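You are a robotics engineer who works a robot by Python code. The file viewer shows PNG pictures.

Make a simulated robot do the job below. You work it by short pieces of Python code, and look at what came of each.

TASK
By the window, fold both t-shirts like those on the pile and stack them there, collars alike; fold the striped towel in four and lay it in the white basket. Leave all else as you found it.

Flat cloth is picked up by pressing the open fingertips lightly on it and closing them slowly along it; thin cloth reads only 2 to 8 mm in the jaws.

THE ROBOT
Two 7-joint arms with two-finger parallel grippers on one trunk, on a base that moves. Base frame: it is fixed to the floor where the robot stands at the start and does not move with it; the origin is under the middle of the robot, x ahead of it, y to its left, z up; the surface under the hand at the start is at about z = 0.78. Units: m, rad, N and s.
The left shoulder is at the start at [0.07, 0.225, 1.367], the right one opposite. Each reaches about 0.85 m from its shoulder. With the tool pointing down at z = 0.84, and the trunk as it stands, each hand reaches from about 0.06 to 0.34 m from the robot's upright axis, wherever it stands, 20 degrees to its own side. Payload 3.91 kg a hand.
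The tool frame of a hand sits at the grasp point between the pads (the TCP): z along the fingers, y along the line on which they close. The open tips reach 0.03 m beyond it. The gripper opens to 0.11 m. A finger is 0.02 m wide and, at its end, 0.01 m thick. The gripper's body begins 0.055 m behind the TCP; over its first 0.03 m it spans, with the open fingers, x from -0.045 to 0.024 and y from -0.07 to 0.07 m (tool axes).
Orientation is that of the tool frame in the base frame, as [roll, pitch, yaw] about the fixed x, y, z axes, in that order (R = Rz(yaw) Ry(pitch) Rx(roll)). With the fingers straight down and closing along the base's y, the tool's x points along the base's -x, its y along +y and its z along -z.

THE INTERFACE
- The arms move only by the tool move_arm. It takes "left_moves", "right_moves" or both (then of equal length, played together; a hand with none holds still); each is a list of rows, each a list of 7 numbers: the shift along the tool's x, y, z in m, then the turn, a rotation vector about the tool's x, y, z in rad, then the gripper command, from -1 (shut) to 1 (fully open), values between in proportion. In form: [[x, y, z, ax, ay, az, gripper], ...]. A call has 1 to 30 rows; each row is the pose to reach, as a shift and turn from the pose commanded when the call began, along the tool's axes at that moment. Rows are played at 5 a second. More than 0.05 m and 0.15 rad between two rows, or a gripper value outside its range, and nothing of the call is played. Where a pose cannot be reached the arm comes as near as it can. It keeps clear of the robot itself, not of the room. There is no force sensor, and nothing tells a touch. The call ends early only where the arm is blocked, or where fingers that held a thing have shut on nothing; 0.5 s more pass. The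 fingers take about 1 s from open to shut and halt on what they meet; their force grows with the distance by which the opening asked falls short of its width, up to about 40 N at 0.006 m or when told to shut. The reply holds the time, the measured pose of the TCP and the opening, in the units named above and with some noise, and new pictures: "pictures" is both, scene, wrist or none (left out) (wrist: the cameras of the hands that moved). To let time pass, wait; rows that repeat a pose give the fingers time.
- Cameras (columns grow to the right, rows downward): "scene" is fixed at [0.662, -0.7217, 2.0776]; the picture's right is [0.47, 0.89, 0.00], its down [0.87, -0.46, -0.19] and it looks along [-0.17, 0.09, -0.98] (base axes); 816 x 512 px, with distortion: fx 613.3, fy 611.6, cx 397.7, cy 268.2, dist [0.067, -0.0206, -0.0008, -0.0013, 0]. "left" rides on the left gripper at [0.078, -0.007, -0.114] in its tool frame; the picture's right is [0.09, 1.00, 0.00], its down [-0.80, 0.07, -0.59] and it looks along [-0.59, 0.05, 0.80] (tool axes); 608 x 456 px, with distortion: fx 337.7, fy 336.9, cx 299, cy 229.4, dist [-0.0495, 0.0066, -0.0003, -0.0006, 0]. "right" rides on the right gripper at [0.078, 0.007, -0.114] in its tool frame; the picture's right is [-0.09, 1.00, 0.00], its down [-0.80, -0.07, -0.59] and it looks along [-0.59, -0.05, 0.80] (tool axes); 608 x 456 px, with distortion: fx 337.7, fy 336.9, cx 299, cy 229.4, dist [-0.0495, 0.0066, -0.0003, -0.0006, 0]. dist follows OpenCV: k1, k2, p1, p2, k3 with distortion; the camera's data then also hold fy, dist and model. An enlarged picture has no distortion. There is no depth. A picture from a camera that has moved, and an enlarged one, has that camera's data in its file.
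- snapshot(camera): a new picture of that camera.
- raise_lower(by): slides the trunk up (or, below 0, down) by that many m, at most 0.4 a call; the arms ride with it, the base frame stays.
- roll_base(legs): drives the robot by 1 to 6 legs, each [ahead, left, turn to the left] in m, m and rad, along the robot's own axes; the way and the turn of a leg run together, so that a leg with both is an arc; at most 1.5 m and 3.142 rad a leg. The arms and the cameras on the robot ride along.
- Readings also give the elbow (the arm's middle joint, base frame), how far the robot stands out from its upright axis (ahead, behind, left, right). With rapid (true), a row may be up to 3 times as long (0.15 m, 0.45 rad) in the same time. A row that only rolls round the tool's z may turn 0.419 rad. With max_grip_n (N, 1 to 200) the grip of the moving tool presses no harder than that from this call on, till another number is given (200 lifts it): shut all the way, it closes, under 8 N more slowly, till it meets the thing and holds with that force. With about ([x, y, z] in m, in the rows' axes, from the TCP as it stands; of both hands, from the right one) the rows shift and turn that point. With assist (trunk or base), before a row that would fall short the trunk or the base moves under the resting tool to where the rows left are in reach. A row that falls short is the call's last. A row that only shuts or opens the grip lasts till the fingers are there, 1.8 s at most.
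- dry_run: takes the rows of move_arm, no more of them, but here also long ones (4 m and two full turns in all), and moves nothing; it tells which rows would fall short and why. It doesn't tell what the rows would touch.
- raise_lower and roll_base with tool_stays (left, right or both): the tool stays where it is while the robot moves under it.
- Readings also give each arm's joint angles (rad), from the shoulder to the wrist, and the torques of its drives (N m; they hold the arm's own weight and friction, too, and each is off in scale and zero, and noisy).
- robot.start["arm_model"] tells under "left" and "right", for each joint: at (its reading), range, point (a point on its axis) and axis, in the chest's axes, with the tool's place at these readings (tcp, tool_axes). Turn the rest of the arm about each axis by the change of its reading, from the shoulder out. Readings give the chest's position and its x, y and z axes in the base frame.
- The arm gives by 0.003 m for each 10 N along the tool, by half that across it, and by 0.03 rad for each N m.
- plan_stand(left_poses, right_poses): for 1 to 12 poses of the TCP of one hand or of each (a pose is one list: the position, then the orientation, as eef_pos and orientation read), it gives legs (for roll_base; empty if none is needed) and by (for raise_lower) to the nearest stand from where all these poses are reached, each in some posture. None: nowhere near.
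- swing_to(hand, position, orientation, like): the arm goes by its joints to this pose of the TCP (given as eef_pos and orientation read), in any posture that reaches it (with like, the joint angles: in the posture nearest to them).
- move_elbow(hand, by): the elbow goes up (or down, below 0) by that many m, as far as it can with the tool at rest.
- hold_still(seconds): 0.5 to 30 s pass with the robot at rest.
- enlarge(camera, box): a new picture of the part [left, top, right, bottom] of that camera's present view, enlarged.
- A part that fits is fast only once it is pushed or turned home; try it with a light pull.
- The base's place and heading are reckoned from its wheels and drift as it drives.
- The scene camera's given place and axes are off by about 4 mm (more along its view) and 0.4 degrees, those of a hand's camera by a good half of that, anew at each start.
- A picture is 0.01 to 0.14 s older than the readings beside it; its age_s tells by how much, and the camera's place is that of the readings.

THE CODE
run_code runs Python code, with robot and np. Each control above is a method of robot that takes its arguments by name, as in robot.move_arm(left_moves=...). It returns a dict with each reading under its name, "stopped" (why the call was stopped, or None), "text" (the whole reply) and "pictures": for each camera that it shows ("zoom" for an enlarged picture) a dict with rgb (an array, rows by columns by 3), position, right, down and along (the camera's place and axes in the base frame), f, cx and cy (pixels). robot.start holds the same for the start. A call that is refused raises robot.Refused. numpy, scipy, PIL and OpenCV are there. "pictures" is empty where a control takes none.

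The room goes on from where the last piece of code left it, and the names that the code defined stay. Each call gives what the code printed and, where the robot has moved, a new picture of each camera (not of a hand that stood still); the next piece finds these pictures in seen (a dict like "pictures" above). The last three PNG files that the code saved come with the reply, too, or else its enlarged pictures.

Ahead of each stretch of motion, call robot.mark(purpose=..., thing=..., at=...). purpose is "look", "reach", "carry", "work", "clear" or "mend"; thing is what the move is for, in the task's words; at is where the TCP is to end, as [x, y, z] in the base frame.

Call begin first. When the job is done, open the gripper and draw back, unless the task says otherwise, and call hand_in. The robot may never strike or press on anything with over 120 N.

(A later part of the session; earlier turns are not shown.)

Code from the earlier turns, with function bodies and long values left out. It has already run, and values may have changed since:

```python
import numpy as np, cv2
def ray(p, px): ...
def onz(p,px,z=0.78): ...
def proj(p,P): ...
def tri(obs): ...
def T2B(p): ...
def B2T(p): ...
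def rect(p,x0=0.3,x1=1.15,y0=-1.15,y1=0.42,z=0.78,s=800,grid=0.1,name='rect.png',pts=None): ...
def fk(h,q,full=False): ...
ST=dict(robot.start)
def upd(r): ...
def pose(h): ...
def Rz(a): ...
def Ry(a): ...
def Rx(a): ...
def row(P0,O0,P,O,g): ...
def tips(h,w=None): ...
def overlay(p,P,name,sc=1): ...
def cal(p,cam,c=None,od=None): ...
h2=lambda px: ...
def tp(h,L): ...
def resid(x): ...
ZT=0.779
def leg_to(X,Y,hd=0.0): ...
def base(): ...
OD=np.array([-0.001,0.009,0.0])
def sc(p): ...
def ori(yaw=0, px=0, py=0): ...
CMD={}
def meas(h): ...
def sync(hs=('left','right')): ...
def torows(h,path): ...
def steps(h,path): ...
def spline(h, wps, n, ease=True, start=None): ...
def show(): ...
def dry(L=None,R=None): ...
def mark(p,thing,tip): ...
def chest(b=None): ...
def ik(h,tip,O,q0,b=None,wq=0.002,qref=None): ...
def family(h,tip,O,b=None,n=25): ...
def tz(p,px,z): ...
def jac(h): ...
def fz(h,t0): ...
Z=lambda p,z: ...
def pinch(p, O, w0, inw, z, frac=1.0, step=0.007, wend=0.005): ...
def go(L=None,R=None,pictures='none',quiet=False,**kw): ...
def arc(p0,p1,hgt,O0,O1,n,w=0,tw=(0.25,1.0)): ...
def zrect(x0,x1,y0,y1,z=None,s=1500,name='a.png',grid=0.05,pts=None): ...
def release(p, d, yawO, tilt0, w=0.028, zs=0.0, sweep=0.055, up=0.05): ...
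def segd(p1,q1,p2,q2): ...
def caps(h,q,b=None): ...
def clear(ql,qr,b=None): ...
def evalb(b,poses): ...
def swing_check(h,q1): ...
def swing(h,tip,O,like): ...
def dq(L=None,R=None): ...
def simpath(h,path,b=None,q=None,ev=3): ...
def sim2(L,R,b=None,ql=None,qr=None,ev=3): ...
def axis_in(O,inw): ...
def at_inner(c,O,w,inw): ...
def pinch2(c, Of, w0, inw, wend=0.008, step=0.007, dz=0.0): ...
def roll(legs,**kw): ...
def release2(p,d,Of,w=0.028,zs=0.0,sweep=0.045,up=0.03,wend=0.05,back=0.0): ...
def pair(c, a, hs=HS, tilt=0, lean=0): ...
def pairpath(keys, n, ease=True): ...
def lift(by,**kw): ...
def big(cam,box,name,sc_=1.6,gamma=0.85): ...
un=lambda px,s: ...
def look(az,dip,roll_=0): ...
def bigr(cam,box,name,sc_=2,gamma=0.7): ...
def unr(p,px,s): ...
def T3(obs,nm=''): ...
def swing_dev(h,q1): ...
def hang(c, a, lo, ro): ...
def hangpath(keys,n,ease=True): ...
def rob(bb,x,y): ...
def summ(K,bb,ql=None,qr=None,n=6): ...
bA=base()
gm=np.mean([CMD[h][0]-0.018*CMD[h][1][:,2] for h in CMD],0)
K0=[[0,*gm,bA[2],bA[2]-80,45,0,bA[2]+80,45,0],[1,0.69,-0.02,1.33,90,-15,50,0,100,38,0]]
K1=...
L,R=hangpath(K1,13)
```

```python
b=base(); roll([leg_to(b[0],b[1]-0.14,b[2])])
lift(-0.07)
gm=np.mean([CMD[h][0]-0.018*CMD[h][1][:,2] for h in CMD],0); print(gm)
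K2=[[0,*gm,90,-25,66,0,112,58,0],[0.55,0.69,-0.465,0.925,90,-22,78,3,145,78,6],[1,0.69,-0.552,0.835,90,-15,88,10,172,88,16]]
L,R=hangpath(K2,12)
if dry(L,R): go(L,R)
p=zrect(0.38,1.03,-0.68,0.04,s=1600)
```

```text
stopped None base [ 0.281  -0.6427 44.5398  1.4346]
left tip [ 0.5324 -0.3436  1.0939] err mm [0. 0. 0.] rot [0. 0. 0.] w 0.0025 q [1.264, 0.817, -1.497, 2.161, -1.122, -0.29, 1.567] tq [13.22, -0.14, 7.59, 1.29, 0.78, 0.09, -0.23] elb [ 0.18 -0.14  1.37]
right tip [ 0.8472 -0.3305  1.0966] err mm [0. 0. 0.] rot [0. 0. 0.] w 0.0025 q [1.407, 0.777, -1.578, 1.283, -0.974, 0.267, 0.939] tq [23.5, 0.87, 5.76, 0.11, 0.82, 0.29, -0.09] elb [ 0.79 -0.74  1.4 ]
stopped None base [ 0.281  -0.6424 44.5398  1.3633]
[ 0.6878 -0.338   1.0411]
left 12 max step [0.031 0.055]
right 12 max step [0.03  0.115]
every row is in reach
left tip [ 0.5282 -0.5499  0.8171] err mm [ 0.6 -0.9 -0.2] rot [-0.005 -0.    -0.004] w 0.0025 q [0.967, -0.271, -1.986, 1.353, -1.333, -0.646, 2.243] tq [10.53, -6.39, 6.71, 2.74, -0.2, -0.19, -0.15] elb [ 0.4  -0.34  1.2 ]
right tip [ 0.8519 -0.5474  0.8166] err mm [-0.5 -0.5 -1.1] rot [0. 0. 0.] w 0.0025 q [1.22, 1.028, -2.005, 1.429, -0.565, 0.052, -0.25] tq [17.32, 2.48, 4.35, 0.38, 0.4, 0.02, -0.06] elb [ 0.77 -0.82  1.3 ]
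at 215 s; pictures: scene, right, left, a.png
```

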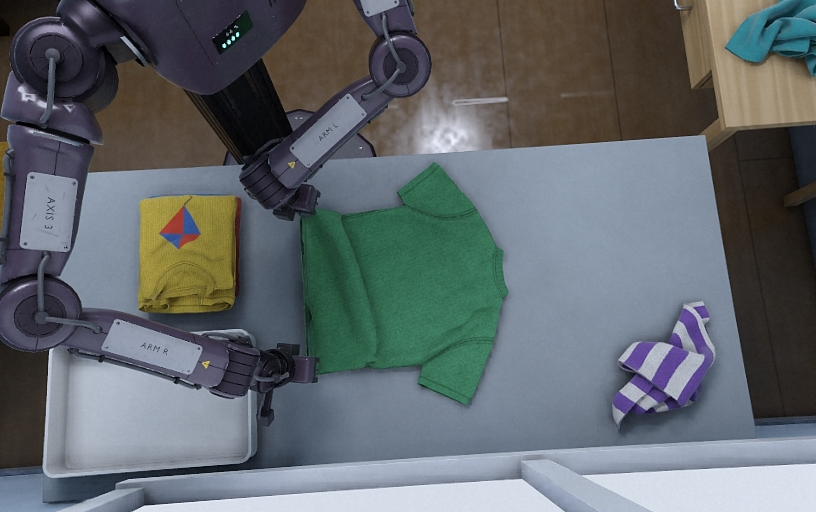

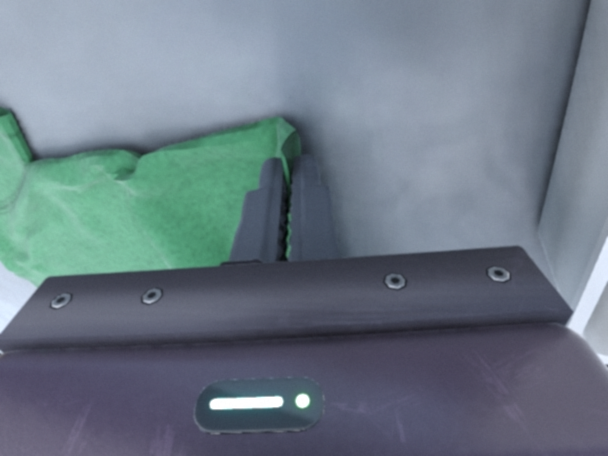

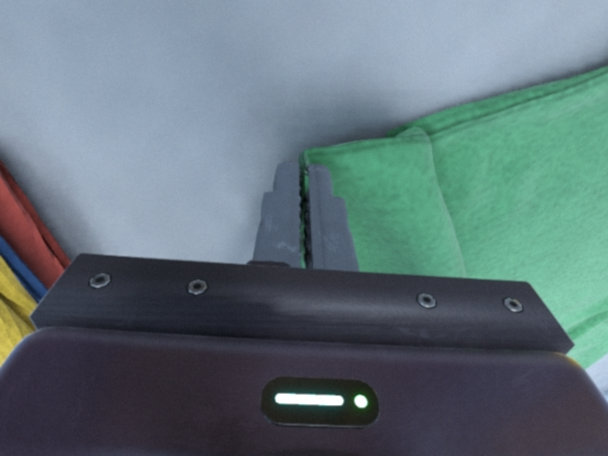

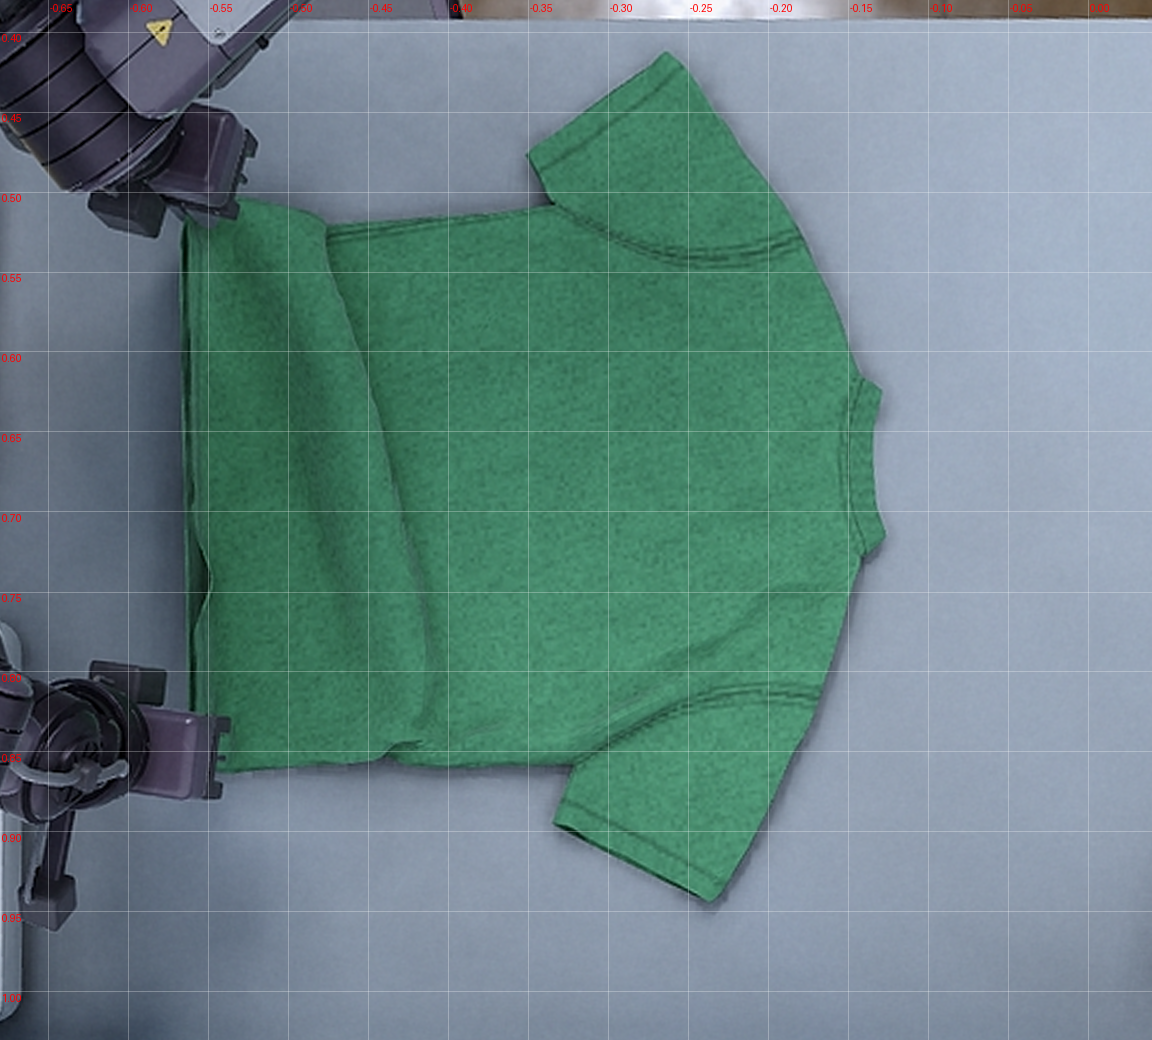

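```python
mark('work','green t-shirt',[0.53,-0.595,0.80])
b=base(); roll([leg_to(b[0],b[1]-0.04,b[2])])
p=zrect(0.38,1.03,-0.72,0.0,s=1600)
```

```text
stopped None base [ 0.2806 -0.6837 44.3107  1.3649]
left tip [ 0.5277 -0.5915  0.8173] err mm [0. 0. 0.] rot [0. 0. 0.] w 0.0025 q [0.963, -0.279, -1.986, 1.344, -1.344, -0.649, 2.255] tq [10.51, -6.14, 6.84, 2.9, -0.23, -0.07, -0.15] elb [ 0.4  -0.39  1.2 ]
right tip [ 0.8518 -0.5894  0.8169] err mm [0. 0. 0.] rot [0. 0. 0.] w 0.0025 q [1.22, 1.028, -2.005, 1.429, -0.565, 0.052, -0.248] tq [17.32, 1.95, 4.54, 0.16, 0.46, 0.05, -0.06] elb [ 0.77 -0.86  1.3 ]
at 217 s; pictures: scene, right, left, a.png
```

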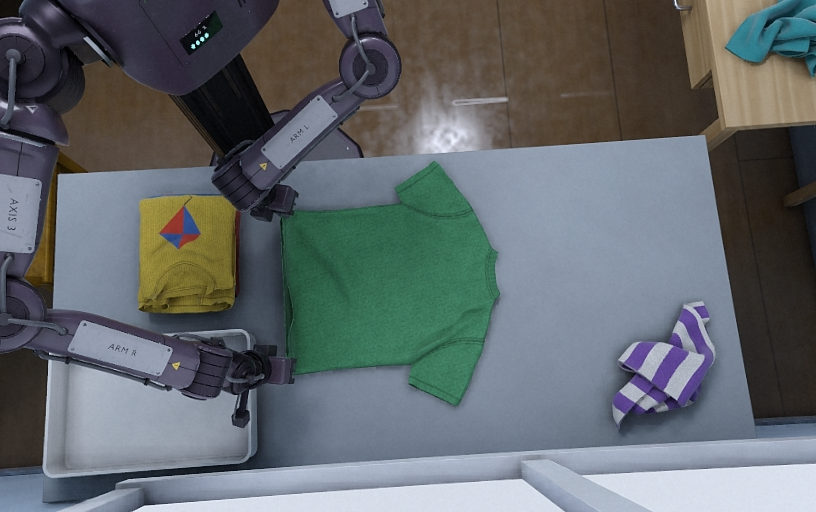

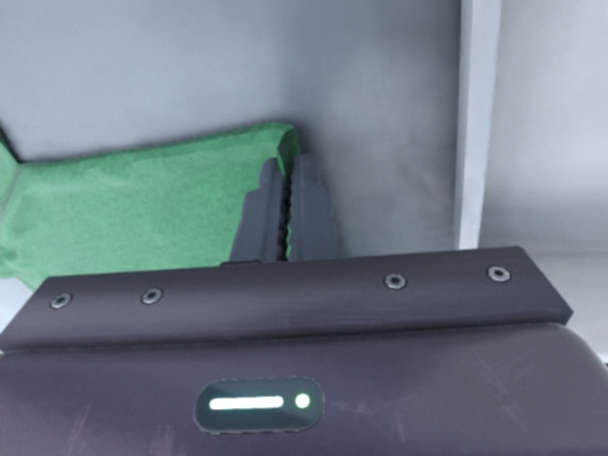

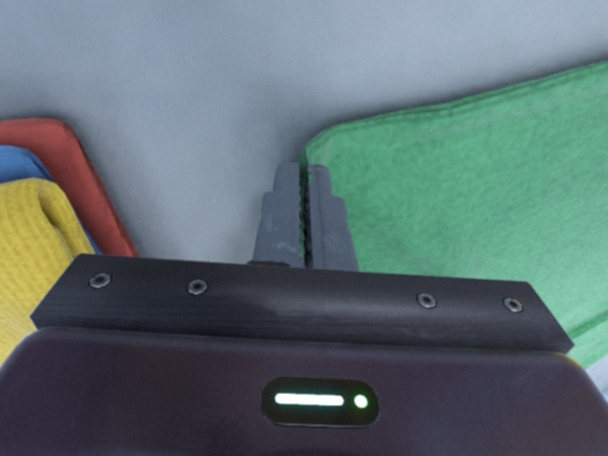

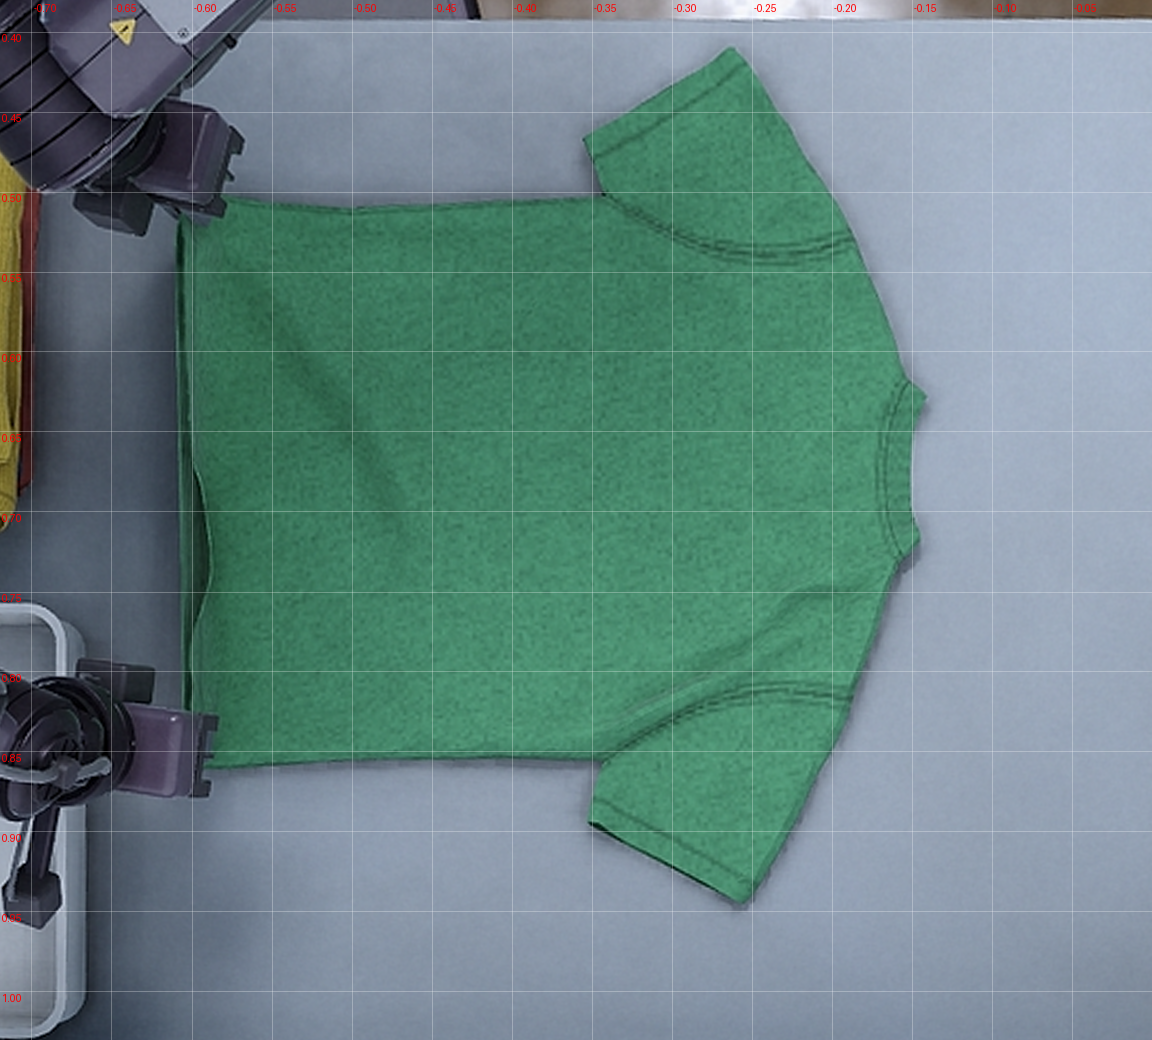

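```python
CMD['left'][2]=0;CMD['right'][2]=0
pl,pr=CMD['left'][0].copy(),CMD['right'][0].copy()
OL1,OR1=Rx(10)@look(-15,88),Rx(8)@look(172,88)
L=[(pl+[0,-0.003,-0.01],OL1,0),(pl+[0,-0.006,-0.019],OL1,0),(pl+[0,-0.007,-0.019],OL1,0.018),(pl+[0,-0.012,-0.018],OL1,0.026),(pl+[0,-0.02,-0.01],OL1,0.028),(pl+[0,-0.024,0.015],OL1,0.03)]
R=[(pr+[0,-0.003,-0.01],Rx(12)@look(172,88),0),(pr+[0,-0.006,-0.019],OR1,0),(pr+[0,-0.007,-0.019],OR1,0.018),(pr+[0,-0.012,-0.018],OR1,0.026),(pr+[0,-0.02,-0.01],OR1,0.028),(pr+[0,-0.024,0.015],OR1,0.03)]
b=base()
tl=np.r_[rob(b,0.19,0.17),0.90]; tr=np.r_[rob(b,0.25,-0.17),0.90]
L+=spline('left',[(0.25,[0.50,-0.58,0.875],Rz(-8)@OL1,0.04),(1,tl,Rz(b[2])@ori(-90),0.04)],12,start=L[-1])
R+=spline('right',[(0.25,[0.81,-0.60,0.88],Rz(-8)@OR1,0.04),(1,tr,Rz(b[2])@ori(90),0.04)],12,start=R[-1])
if dry(L,R):
    mark('clear','green t-shirt',tl); go(L,R)
```

```text
left 18 max step [0.035 0.058]
right 18 max step [0.032 0.073]
left hand would fall short: row 5, 6, 7 (row 5: the arm would meet the robot's body; short by 0.011 m and 0.0 rad; another posture of the arm reaches the last pose; with assist the robot looks for a place from which the rows are in reach)
at 218 s; pictures: scene
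```

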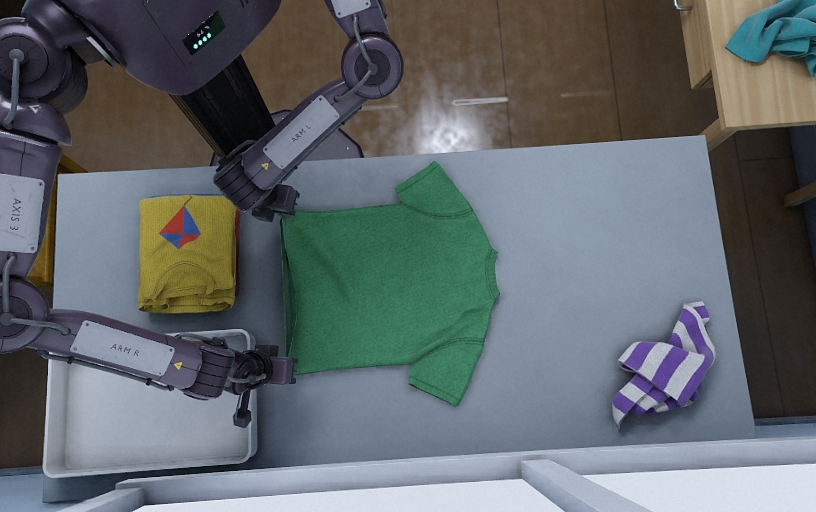

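```python
o_=lambda t:Rx(t)@look(-15,88)
L=[(pl+[0,-0.003,-0.01],o_(9),0),(pl+[0,-0.006,-0.019],o_(7),0),(pl+[0,-0.007,-0.019],o_(5),0.018),(pl+[0,-0.012,-0.018],o_(3),0.026),(pl+[0,-0.02,-0.01],o_(1),0.028),(pl+[0,-0.024,0.015],o_(0),0.03)]
L+=spline('left',[(0.25,[0.50,-0.58,0.875],Rz(-8)@o_(0),0.04),(1,tl,Rz(b[2])@ori(-90),0.04)],12,start=L[-1])
if dry(L,R):
    mark('clear','green t-shirt',tl); go(L,R,quiet=True)
    mark('reach','green t-shirt',[0.43,-0.26,0.81]); roll([leg_to(0.29,-0.44,0)])
    p=zrect(0.38,1.03,-0.72,0.0,s=1600)
```

```text
left 18 max step [0.034 0.054]
right 18 max step [0.032 0.073]
every row is in reach
stopped None base [ 0.2849 -0.4486  2.0837  1.3652]
left tip [ 0.475  -0.2688  0.8993] err mm [0. 0. 0.] rot [0. 0. 0.] w 0.0413 q [1.274, 0.853, -2.169, 2.374, -1.066, -0.709, 1.386] tq [8.71, 0.69, 4.04, 4.21, 0.0, -0.13, -0.13] elb [0.54 0.   1.29]
right tip [ 0.5459 -0.6078  0.8996] err mm [0. 0. 0.] rot [0. 0. 0.] w 0.0385 q [1.216, 0.89, -1.957, 2.255, -1.164, -0.585, 1.292] tq [12.59, 0.87, 3.28, 4.62, -0.09, -0.09, -0.03] elb [ 0.56 -0.88  1.29]
at 226 s; pictures: scene, right, left, a.png
```

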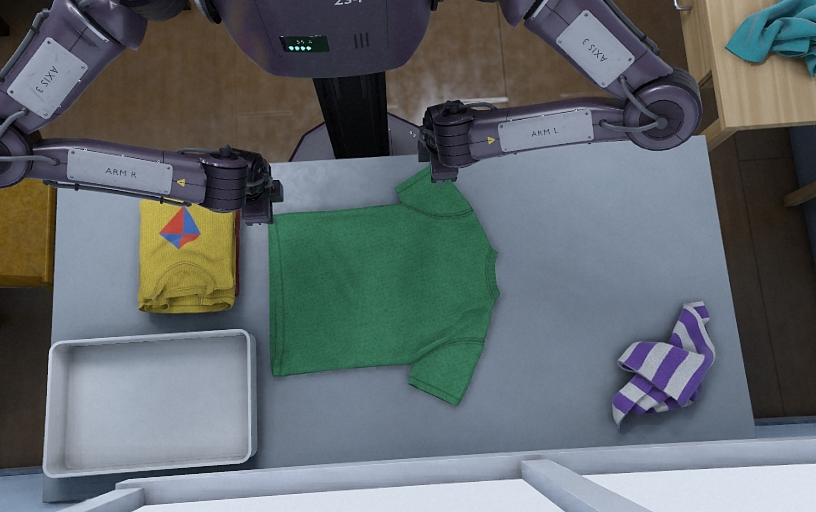

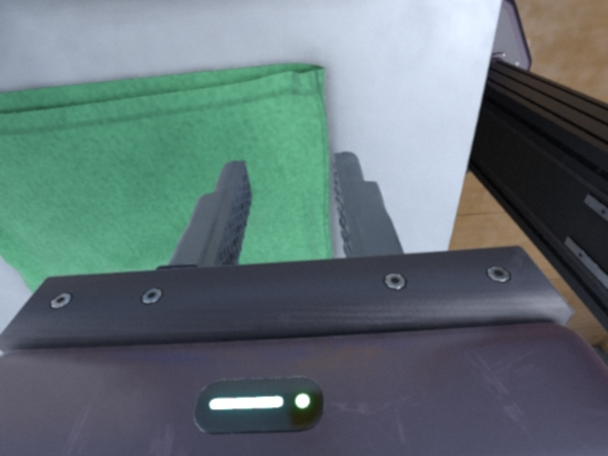

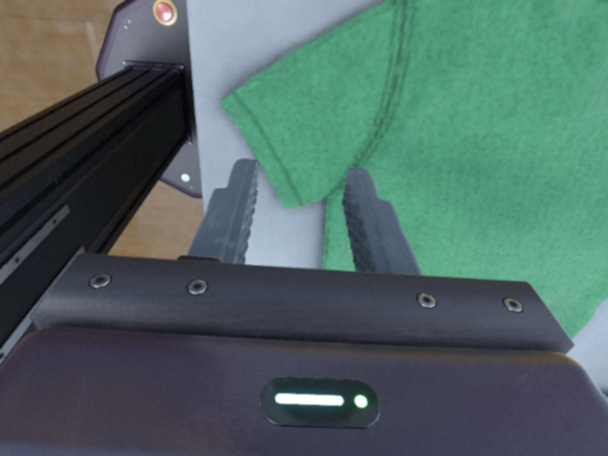

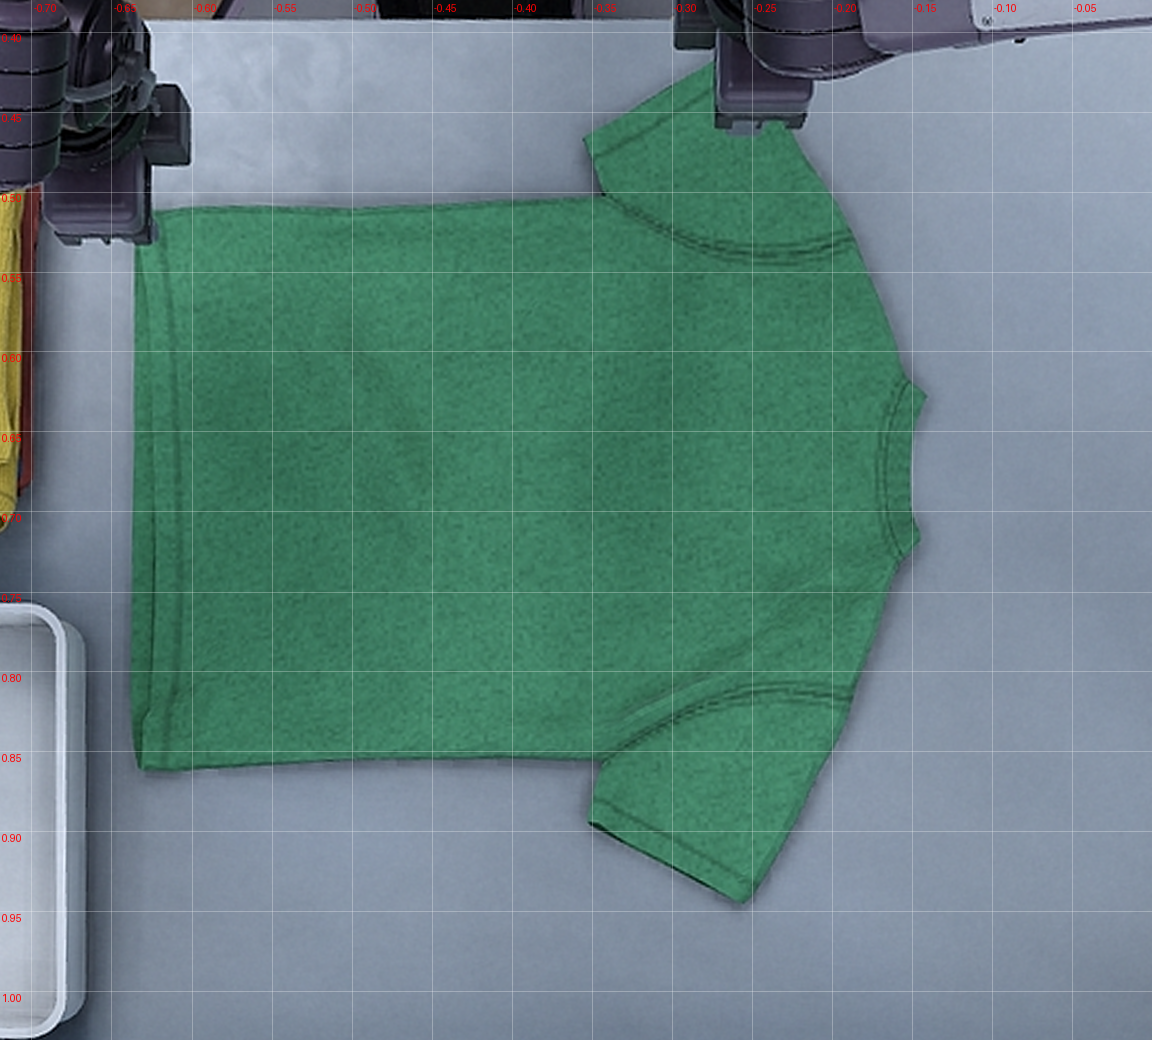

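```python
V={k:cal(v,k) for k,v in seen.items() if k!='scene'}
print('hem',tz(V['right'],[(324,68),(296,72),(333,255),(0,92),(0,113)],ZT+0.004))
print('sleeve',tz(V['left'],[(221,102),(236,91),(288,208),(327,198),(388,0)],ZT+0.004))
print('edge',tz(V['left'],[(187,0),(203,205)],ZT),tz(V['right'],[(503,0),(449,248)],ZT))
```

```text
hem [[ 0.5216 -0.6308  0.783 ]
 [ 0.5415 -0.6293  0.783 ]
 [ 0.515  -0.4548  0.783 ]
 [ 0.764  -0.632   0.783 ]
 [ 0.773  -0.6168  0.783 ]]
sleeve [[ 0.4155 -0.2724  0.783 ]
 [ 0.4265 -0.2631  0.783 ]
 [ 0.4752 -0.3609  0.783 ]
 [ 0.5086 -0.3459  0.783 ]
 [ 0.522  -0.1935  0.783 ]]
edge [[ 0.3929 -0.2096  0.779 ]
 [ 0.3972 -0.3699  0.779 ]] [[ 0.4019 -0.6671  0.779 ]
 [ 0.3956 -0.4529  0.779 ]]
at 226 s; pictures: none, as the robot has not moved
```

```python
OD[:2]+=[0.006,-0.001]
W=0.042
pl=np.array([0.437,-0.268,0.812]); pr=np.array([0.541,-0.617,0.812])
OL,OR=ori(-90,px=3),ori(90,px=3)
L=spline('left',[(1,pl,OL,W)],5);R=spline('right',[(1,pr,OR,W)],5)
if dry(L,R): go(L,R)
```

```text
left 5 max step [0.023 0.016]
right 5 max step [0.022 0.015]
every row is in reach
left tip [ 0.437  -0.2692  0.812 ] err mm [ 0.  -1.2  0. ] rot [-0.     0.002  0.005] w 0.0413 q [0.908, 0.89, -2.189, 2.159, -0.586, -0.955, 0.859] tq [5.76, 1.65, 3.12, 5.01, 0.03, -0.09, -0.16] elb [0.49 0.01 1.23]
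right tip [ 0.5412 -0.6171  0.8121] err mm [ 0.2 -0.1  0.1] rot [ 0.    -0.001  0.001] w 0.0415 q [1.038, 0.864, -2.07, 2.037, -0.791, -0.733, 1.005] tq [11.82, 1.99, 2.83, 5.13, 0.01, -0.02, -0.03] elb [ 0.55 -0.88  1.25]
at 228 s; pictures: scene, right, left
```

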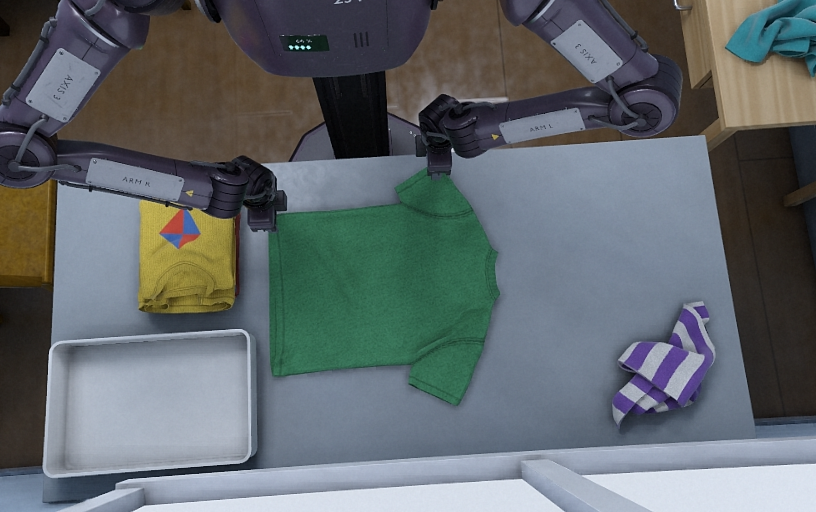

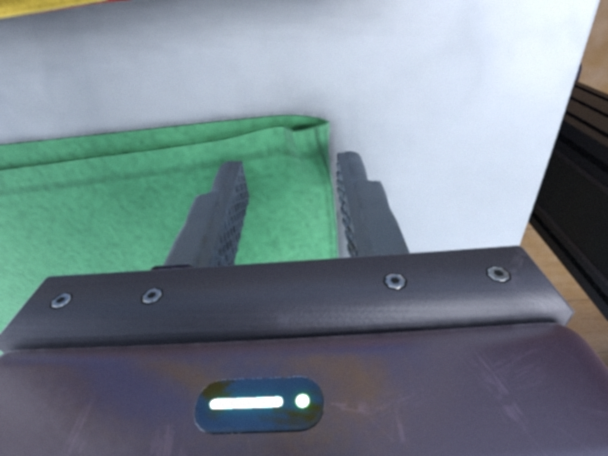

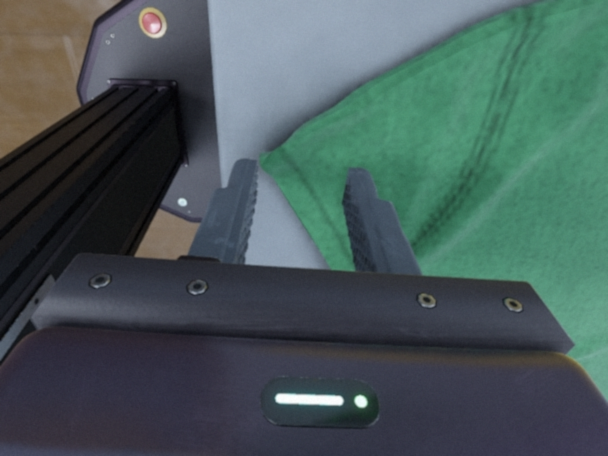

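```python
V={k:cal(v,k) for k,v in seen.items() if k!='scene'}
hc=tz(V['right'],[(329,122),(332,190),(338,255)],ZT+0.004); sv=tz(V['left'],[(260,158),(275,150)],ZT+0.004); print(hc,sv)
cl=np.array([sv[0,0]+0.003+W,sv[0,1]-0.001,0]); cr=np.array([hc[0,0]-0.001+W,hc[0,1]+0.017,0])
zs_=(0.798,0.787,0.7825)
L=[(at_inner(Z(cl,z),OL,W,[1,0]),OL,W) for z in zs_];R=[(at_inner(Z(cr,z),OR,W,[1,0]),OR,W) for z in zs_]
print(cl,cr); go(L,R)
```

```text
[[ 0.5216 -0.631   0.783 ]
 [ 0.5214 -0.591   0.783 ]
 [ 0.519  -0.5411  0.783 ]] [[ 0.4163 -0.2719  0.783 ]
 [ 0.4242 -0.2667  0.783 ]]
[ 0.4613 -0.2729  0.    ] [ 0.5626 -0.614   0.    ]
left tip [ 0.4406 -0.2748  0.7834] err mm [ 0.2 -1.9  2. ] rot [-0.     0.004  0.005] w 0.041 q [0.867, 0.827, -2.19, 2.053, -0.517, -0.922, 0.819] tq [5.01, 2.72, 2.03, 3.3, -0.18, 0.09, -0.1] elb [ 0.5  -0.    1.22]
right tip [ 0.5413 -0.6145  0.7816] err mm [-0.3 -0.5  0.2] rot [ 0.    -0.001  0.001] w 0.0415 q [0.983, 0.812, -2.086, 1.934, -0.698, -0.724, 0.939] tq [11.33, 2.13, 2.39, 5.08, 0.07, 0.01, -0.06] elb [ 0.55 -0.87  1.24]
at 229 s; pictures: scene, right, left
```

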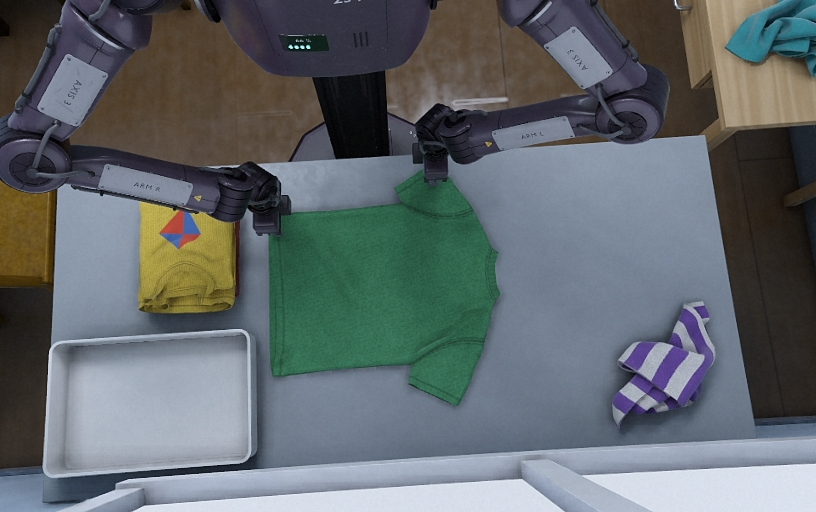

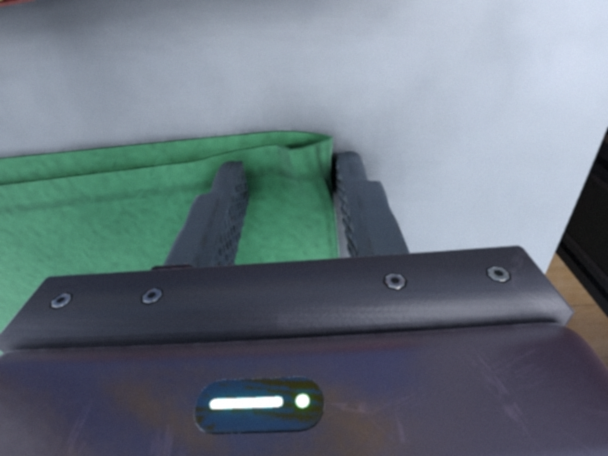

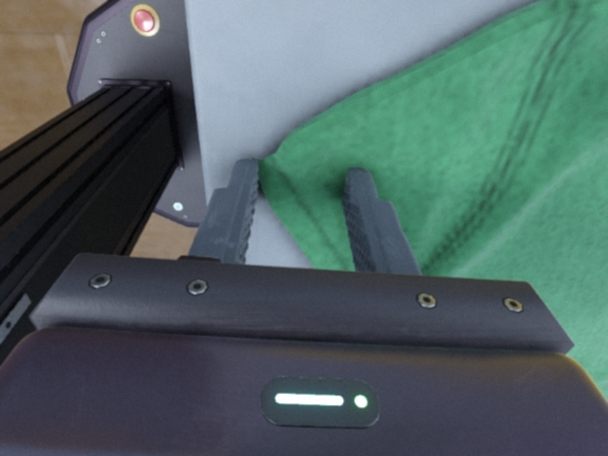

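```python
go(pinch2(Z(cl,0.7815),lambda u:OL,W,[1,0],wend=0.005),pinch2(Z(cr,0.7798),lambda u:OR,W,[1,0],wend=0.005))
if min(ST['left_grip_width'],ST['right_grip_width'])>0.002:
    L=arc(Z(CMD['left'][0],0.783),[0.700,cl[1]+0.007,0.797],0.092,OL,ori(-90,px=-25),17)
    R=arc(Z(CMD['right'][0],0.783),[0.632,cr[1]+0.002,0.795],0.027,OR,ori(90,px=-25),17)
    if dry(L,R):
        mark('work','green t-shirt',L[-1][0]); go(L,R)
        p=zrect(0.48,1.0,-0.72,-0.08,s=1700)
```

```text
left tip [ 0.4572 -0.2745  0.7829] err mm [-1.7 -1.6  1.6] rot [-0.005  0.006 -0.002] w 0.0035 q [0.881, 0.827, -2.154, 2.033, -0.567, -0.881, 0.829] tq [7.15, 1.87, 3.2, 3.03, 0.25, -0.28, -0.19] elb [ 0.5  -0.    1.22]
right tip [ 0.5585 -0.6134  0.7816] err mm [-1.6  0.6  2. ] rot [ 0.002  0.002 -0.001] w 0.0043 q [0.995, 0.801, -2.056, 1.899, -0.733, -0.681, 0.942] tq [11.71, 1.21, 2.62, 2.65, 0.34, 0.06, -0.08] elb [ 0.55 -0.86  1.24]
left 17 max step [0.025 0.045]
right 17 max step [0.009 0.045]
every row is in reach
left tip [ 0.7002 -0.2677  0.7972] err mm [ 0.2 -1.8  0.2] rot [-0.002 -0.005 -0.001] w 0.0032 q [1.183, 0.232, -2.035, 0.878, -1.244, 0.304, 0.654] tq [17.66, -1.11, 4.66, -1.15, -0.89, 0.22, -0.18] elb [ 0.62 -0.16  1.25]
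right tip [ 0.6318 -0.6121  0.7953] err mm [-0.2 -0.1  0.3] rot [ 0.002  0.    -0.005] w 0.004 q [1.112, 0.513, -1.913, 1.312, -1.206, 0.079, 0.853] tq [19.04, 0.73, 3.63, 1.43, -0.63, 0.39, -0.07] elb [ 0.61 -0.79  1.24]
at 235 s; pictures: scene, right, left, a.png
```

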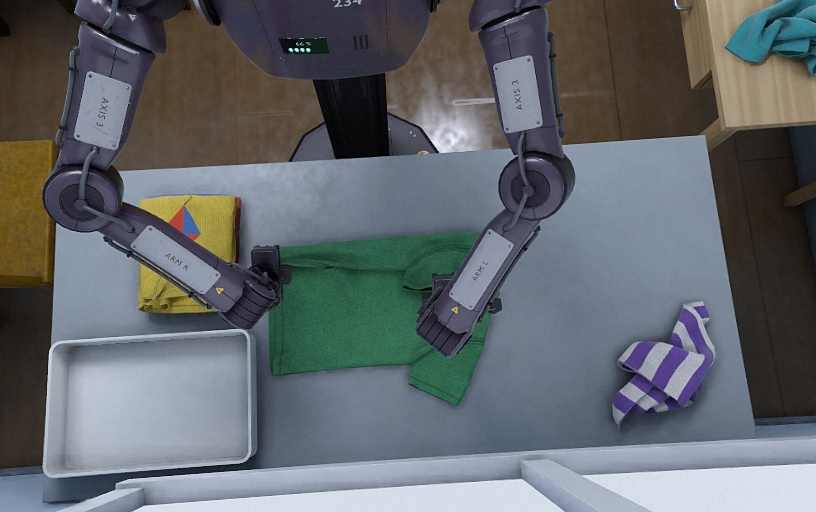

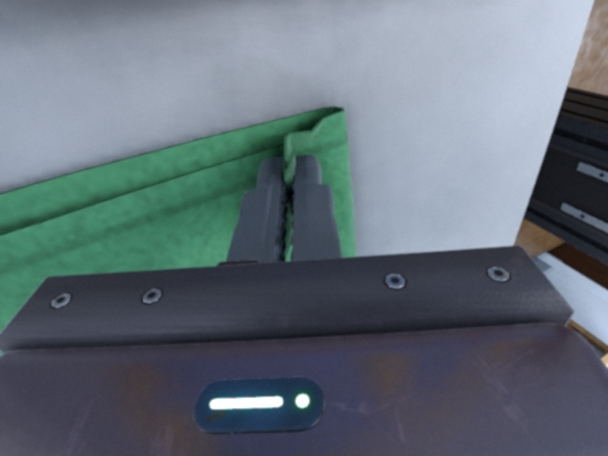

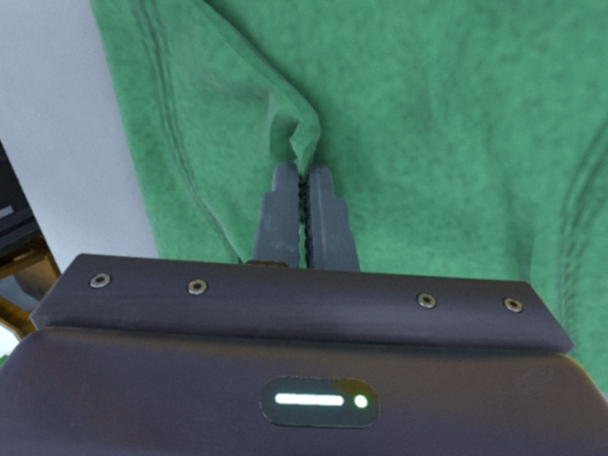

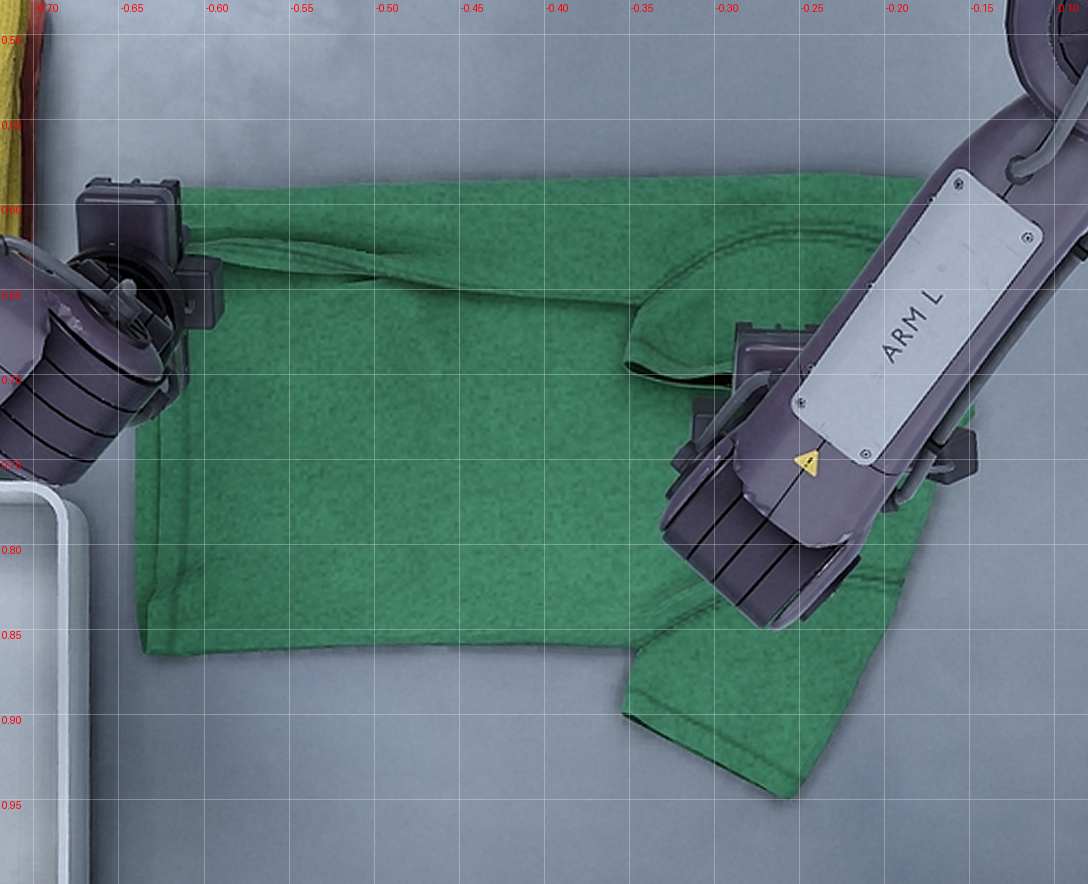

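```python
pl0=CMD['left'][0]+[0.004,0,0]; pr0=CMD['right'][0]+[0.008,0,0]
L=[(pl0,CMD['left'][1],0)]+release(pl0,[1,0],-90,25,zs=-0.003);R=[(pr0,CMD['right'][1],0)]+release(pr0,[1,0],90,25,zs=-0.002)
if dry(L,R):
    mark('clear','green t-shirt',L[-1][0]); go(L,R,quiet=True)
    mark('reach','green t-shirt',[0.927,-0.26,0.81])
    lift(-0.10,tool_stays='both')
    OL,OR=ori(-90,px=-3),ori(90,px=-3)
    pl=np.array([0.927,-0.260,0.812]); pr=np.array([0.845,-0.615,0.812])
    L=spline('left',[(0.6,[0.895,-0.262,0.835],OL,W),(1,pl,OL,W)],6)
    R=spline('right',[(0.6,[0.815,-0.614,0.835],OR,W),(1,pr,OR,W)],6)
    if dry(L,R): go(L,R)
    p=zrect(0.48,1.0,-0.72,-0.08,s=1700)
```

```text
left 10 max step [0.029 0.087]
right 10 max step [0.029 0.087]
every row is in reach
stopped None base [ 0.285  -0.4485  2.0837  1.2672]
left 6 max step [0.029 0.017]
right 6 max step [0.024 0.017]
left hand would fall short: row 6 (row 6: joint 3 at its end (1 is at the shoulder); short by 0.005 m and 0.0 rad; another posture of the arm reaches the last pose; with assist the robot looks for a place from which the rows are in reach)
at 240 s; pictures: scene, right, left, a.png
```

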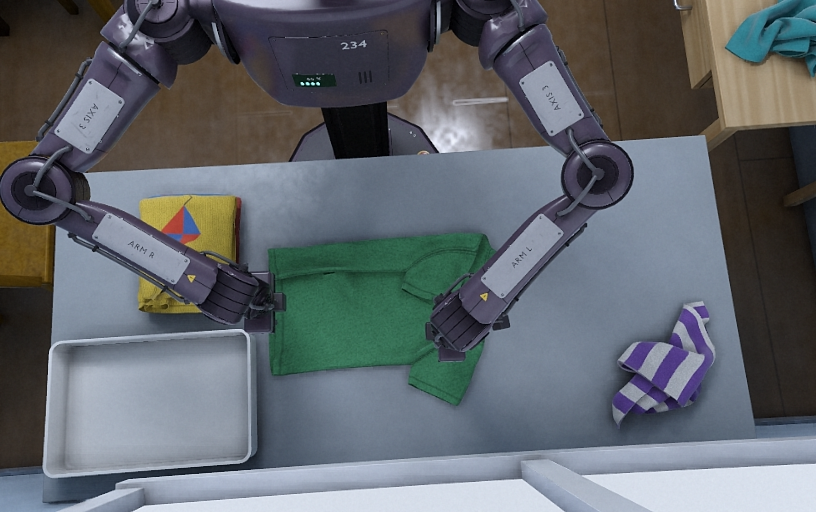

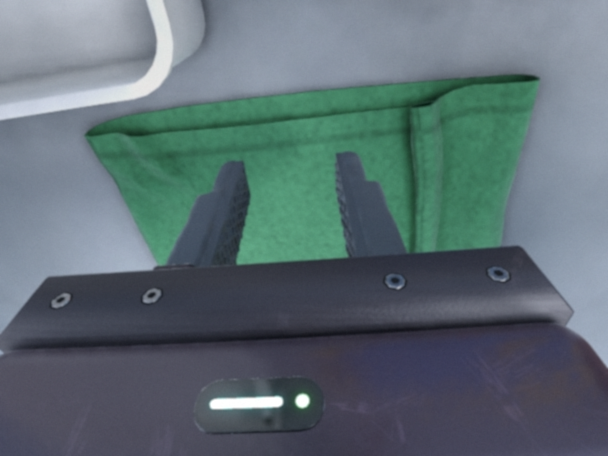

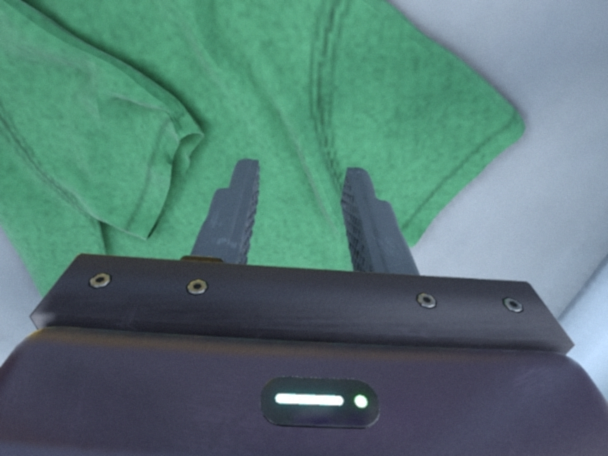

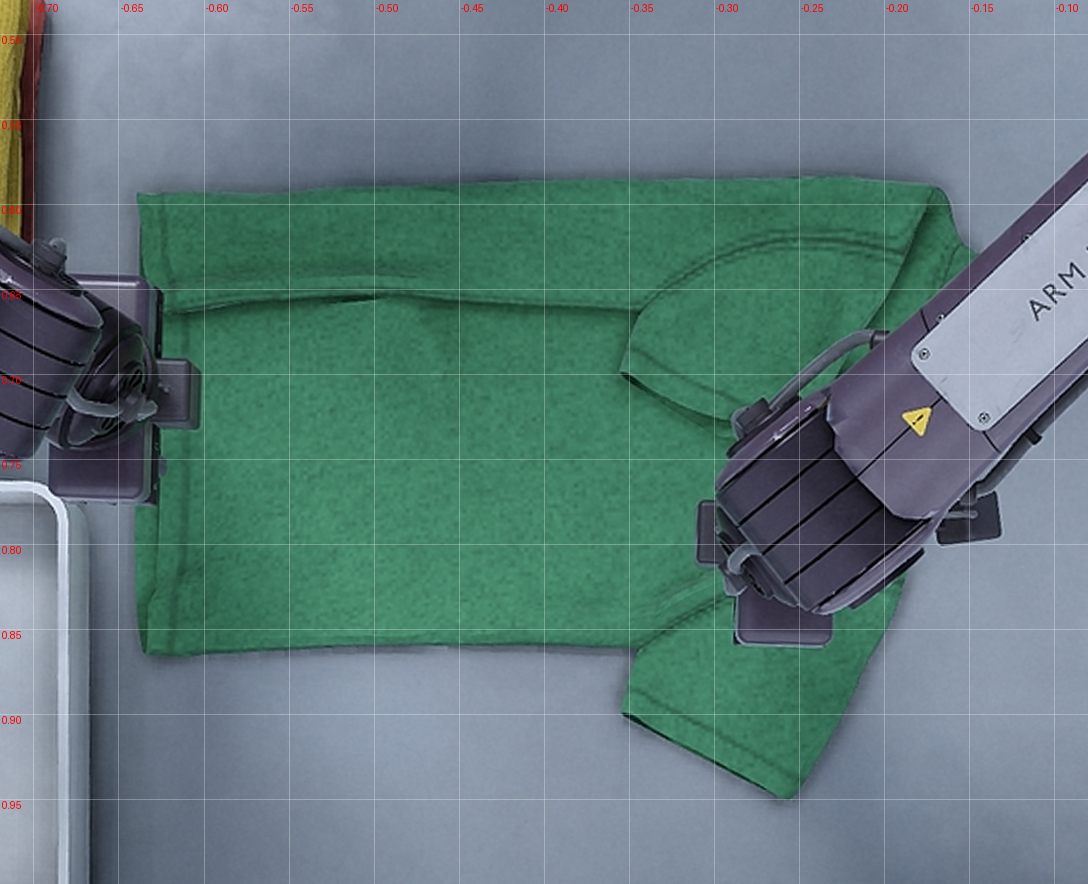

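```python
b=base(); roll([leg_to(b[0]+0.035,b[1],b[2])])
L=spline('left',[(0.55,[0.895,-0.262,0.835],OL,W),(1,pl,OL,W)],5)
R=spline('right',[(0.55,[0.82,-0.614,0.835],OR,W),(1,pr,OR,W)],5)
print(dq(L+[(Z(pl,0.781),OL,W)],R+[(Z(pr,0.781),OR,W)]))
if dry(L,R): go(L,R)
```

```text
stopped None base [ 0.3256 -0.4442  2.4274  1.2672]
left tip [ 0.8393 -0.2659  0.8432] err mm [0. 0. 0.] rot [0. 0. 0.] w 0.0395 q [1.492, 0.531, -1.878, 1.422, -1.213, -0.017, 0.862] tq [19.08, -0.26, 8.25, -0.49, -0.12, -0.14, -0.1] elb [ 0.65 -0.07  1.24]
right tip [ 0.7761 -0.6112  0.8428] err mm [0. 0. 0.] rot [0. 0. 0.] w 0.0405 q [1.421, 0.747, -1.803, 1.759, -1.26, -0.171, 1.038] tq [19.8, 0.92, 5.17, 1.28, -0.09, -0.07, 0.01] elb [ 0.64 -0.85  1.23]
every row is in reach
left 5 max step [0.023 0.02 ]
right 5 max step [0.019 0.02 ]
every row is in reach
left tip [ 0.9272 -0.2597  0.8134] err mm [0.2 0.3 1.4] rot [-0.002  0.     0.001] w 0.0425 q [1.41, 0.152, -1.979, 0.644, -1.215, 0.264, 0.525] tq [21.98, -0.64, 4.62, -2.25, -0.21, -0.08, -0.1] elb [ 0.68 -0.18  1.21]
right tip [ 0.8443 -0.6155  0.8121] err mm [-0.7 -0.5  0.1] rot [ 0.004 -0.004 -0.003] w 0.0405 q [1.384, 0.571, -1.813, 1.344, -1.229, -0.044, 0.82] tq [22.7, 0.85, 4.88, 0.63, -0.1, -0.01, -0.03] elb [ 0.67 -0.8   1.21]
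at 243 s; pictures: scene, right, left
```

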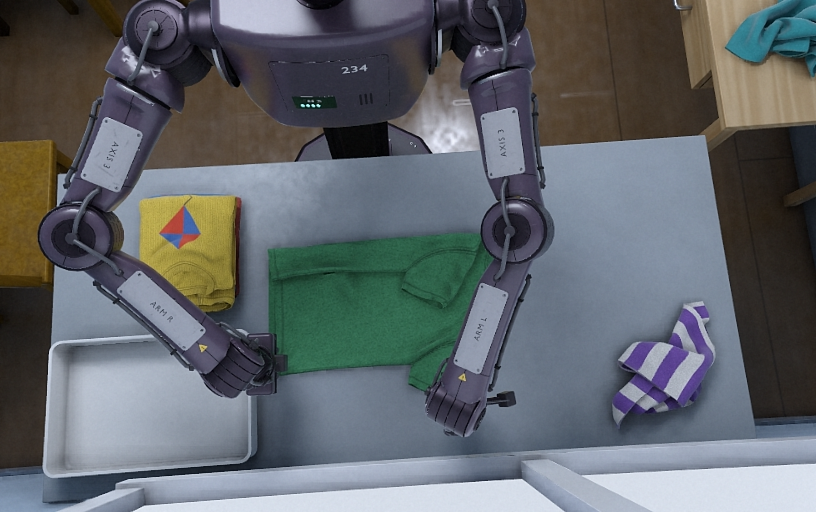

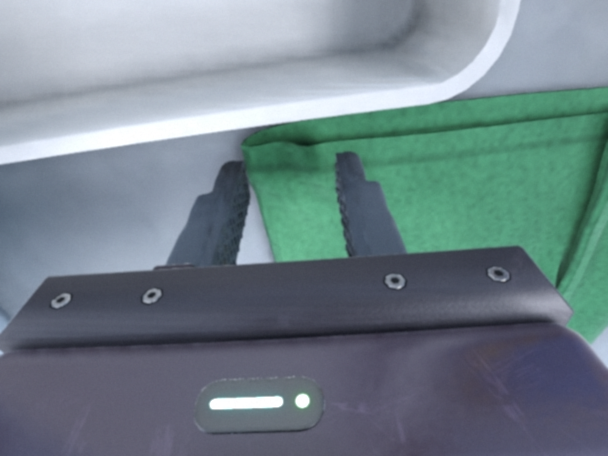

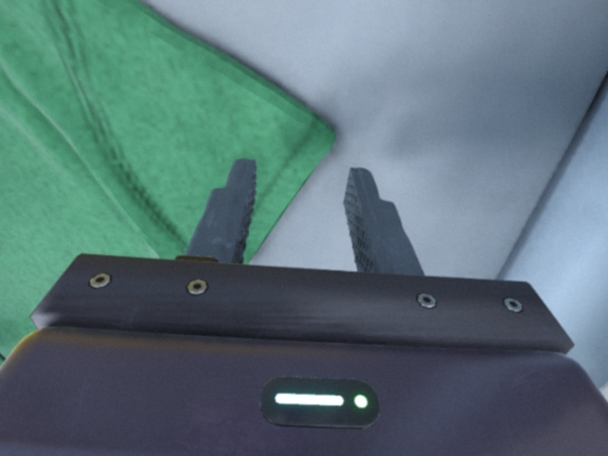

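```python
V={k:cal(v,k) for k,v in seen.items() if k!='scene'}
hc=tz(V['right'],[(242,143),(255,195),(274,260),(607,90),(607,113),(607,150),(560,290)],ZT+0.004); sv=tz(V['left'],[(336,137),(333,126),(262,252)],ZT+0.004); print(hc,sv)
print('rim',tz(V['right'],[(0,164),(430,103)],0.848))
cl=np.array([sv[0,0]-0.003-W,sv[0,1]-0.002,0]); cr=np.array([hc[0,0]+0.0005-W,hc[0,1]+0.016,0])
zs_=(0.798,0.787,0.782)
L=[(at_inner(Z(cl,z),OL,W,[-1,0]),OL,W) for z in zs_];R=[(at_inner(Z(cr,z),OR,W,[-1,0]),OR,W) for z in zs_]
print(cl,cr)
if dry(L,R): go(L,R)
```

```text
[[ 0.8678 -0.6225  0.783 ]
 [ 0.8663 -0.5903  0.783 ]
 [ 0.8623 -0.5387  0.783 ]
 [ 0.6735 -0.6317  0.783 ]
 [ 0.6678 -0.619   0.783 ]
 [ 0.6573 -0.5961  0.783 ]
 [ 0.6395 -0.4733  0.783 ]] [[ 0.9429 -0.2472  0.783 ]
 [ 0.9405 -0.2416  0.783 ]
 [ 0.9063 -0.3323  0.783 ]]
rim [[ 0.9391 -0.6508  0.848 ]
 [ 0.7968 -0.6545  0.848 ]]
[ 0.8979 -0.2492  0.    ] [ 0.8263 -0.6065  0.    ]
left 3 max step [0.02 0.  ]
right 3 max step [0.017 0.   ]
every row is in reach
left tip [ 0.9198 -0.2485  0.7833] err mm [0.8 0.8 2.4] rot [-0.002 -0.009  0.003] w 0.0387 q [1.353, 0.169, -1.983, 0.632, -1.157, 0.239, 0.515] tq [18.64, -0.9, 4.2, -1.5, -0.27, 0.1, -0.1] elb [ 0.67 -0.18  1.2 ]
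right tip [ 0.8473 -0.6061  0.7823] err mm [-0.   0.4  1.4] rot [ 0.004 -0.005 -0.003] w 0.0403 q [1.328, 0.508, -1.827, 1.25, -1.176, -0.054, 0.794] tq [21.35, 0.48, 4.13, 0.31, -0.08, 0.04, -0.03] elb [ 0.67 -0.79  1.2 ]
at 245 s; pictures: scene, right, left
```

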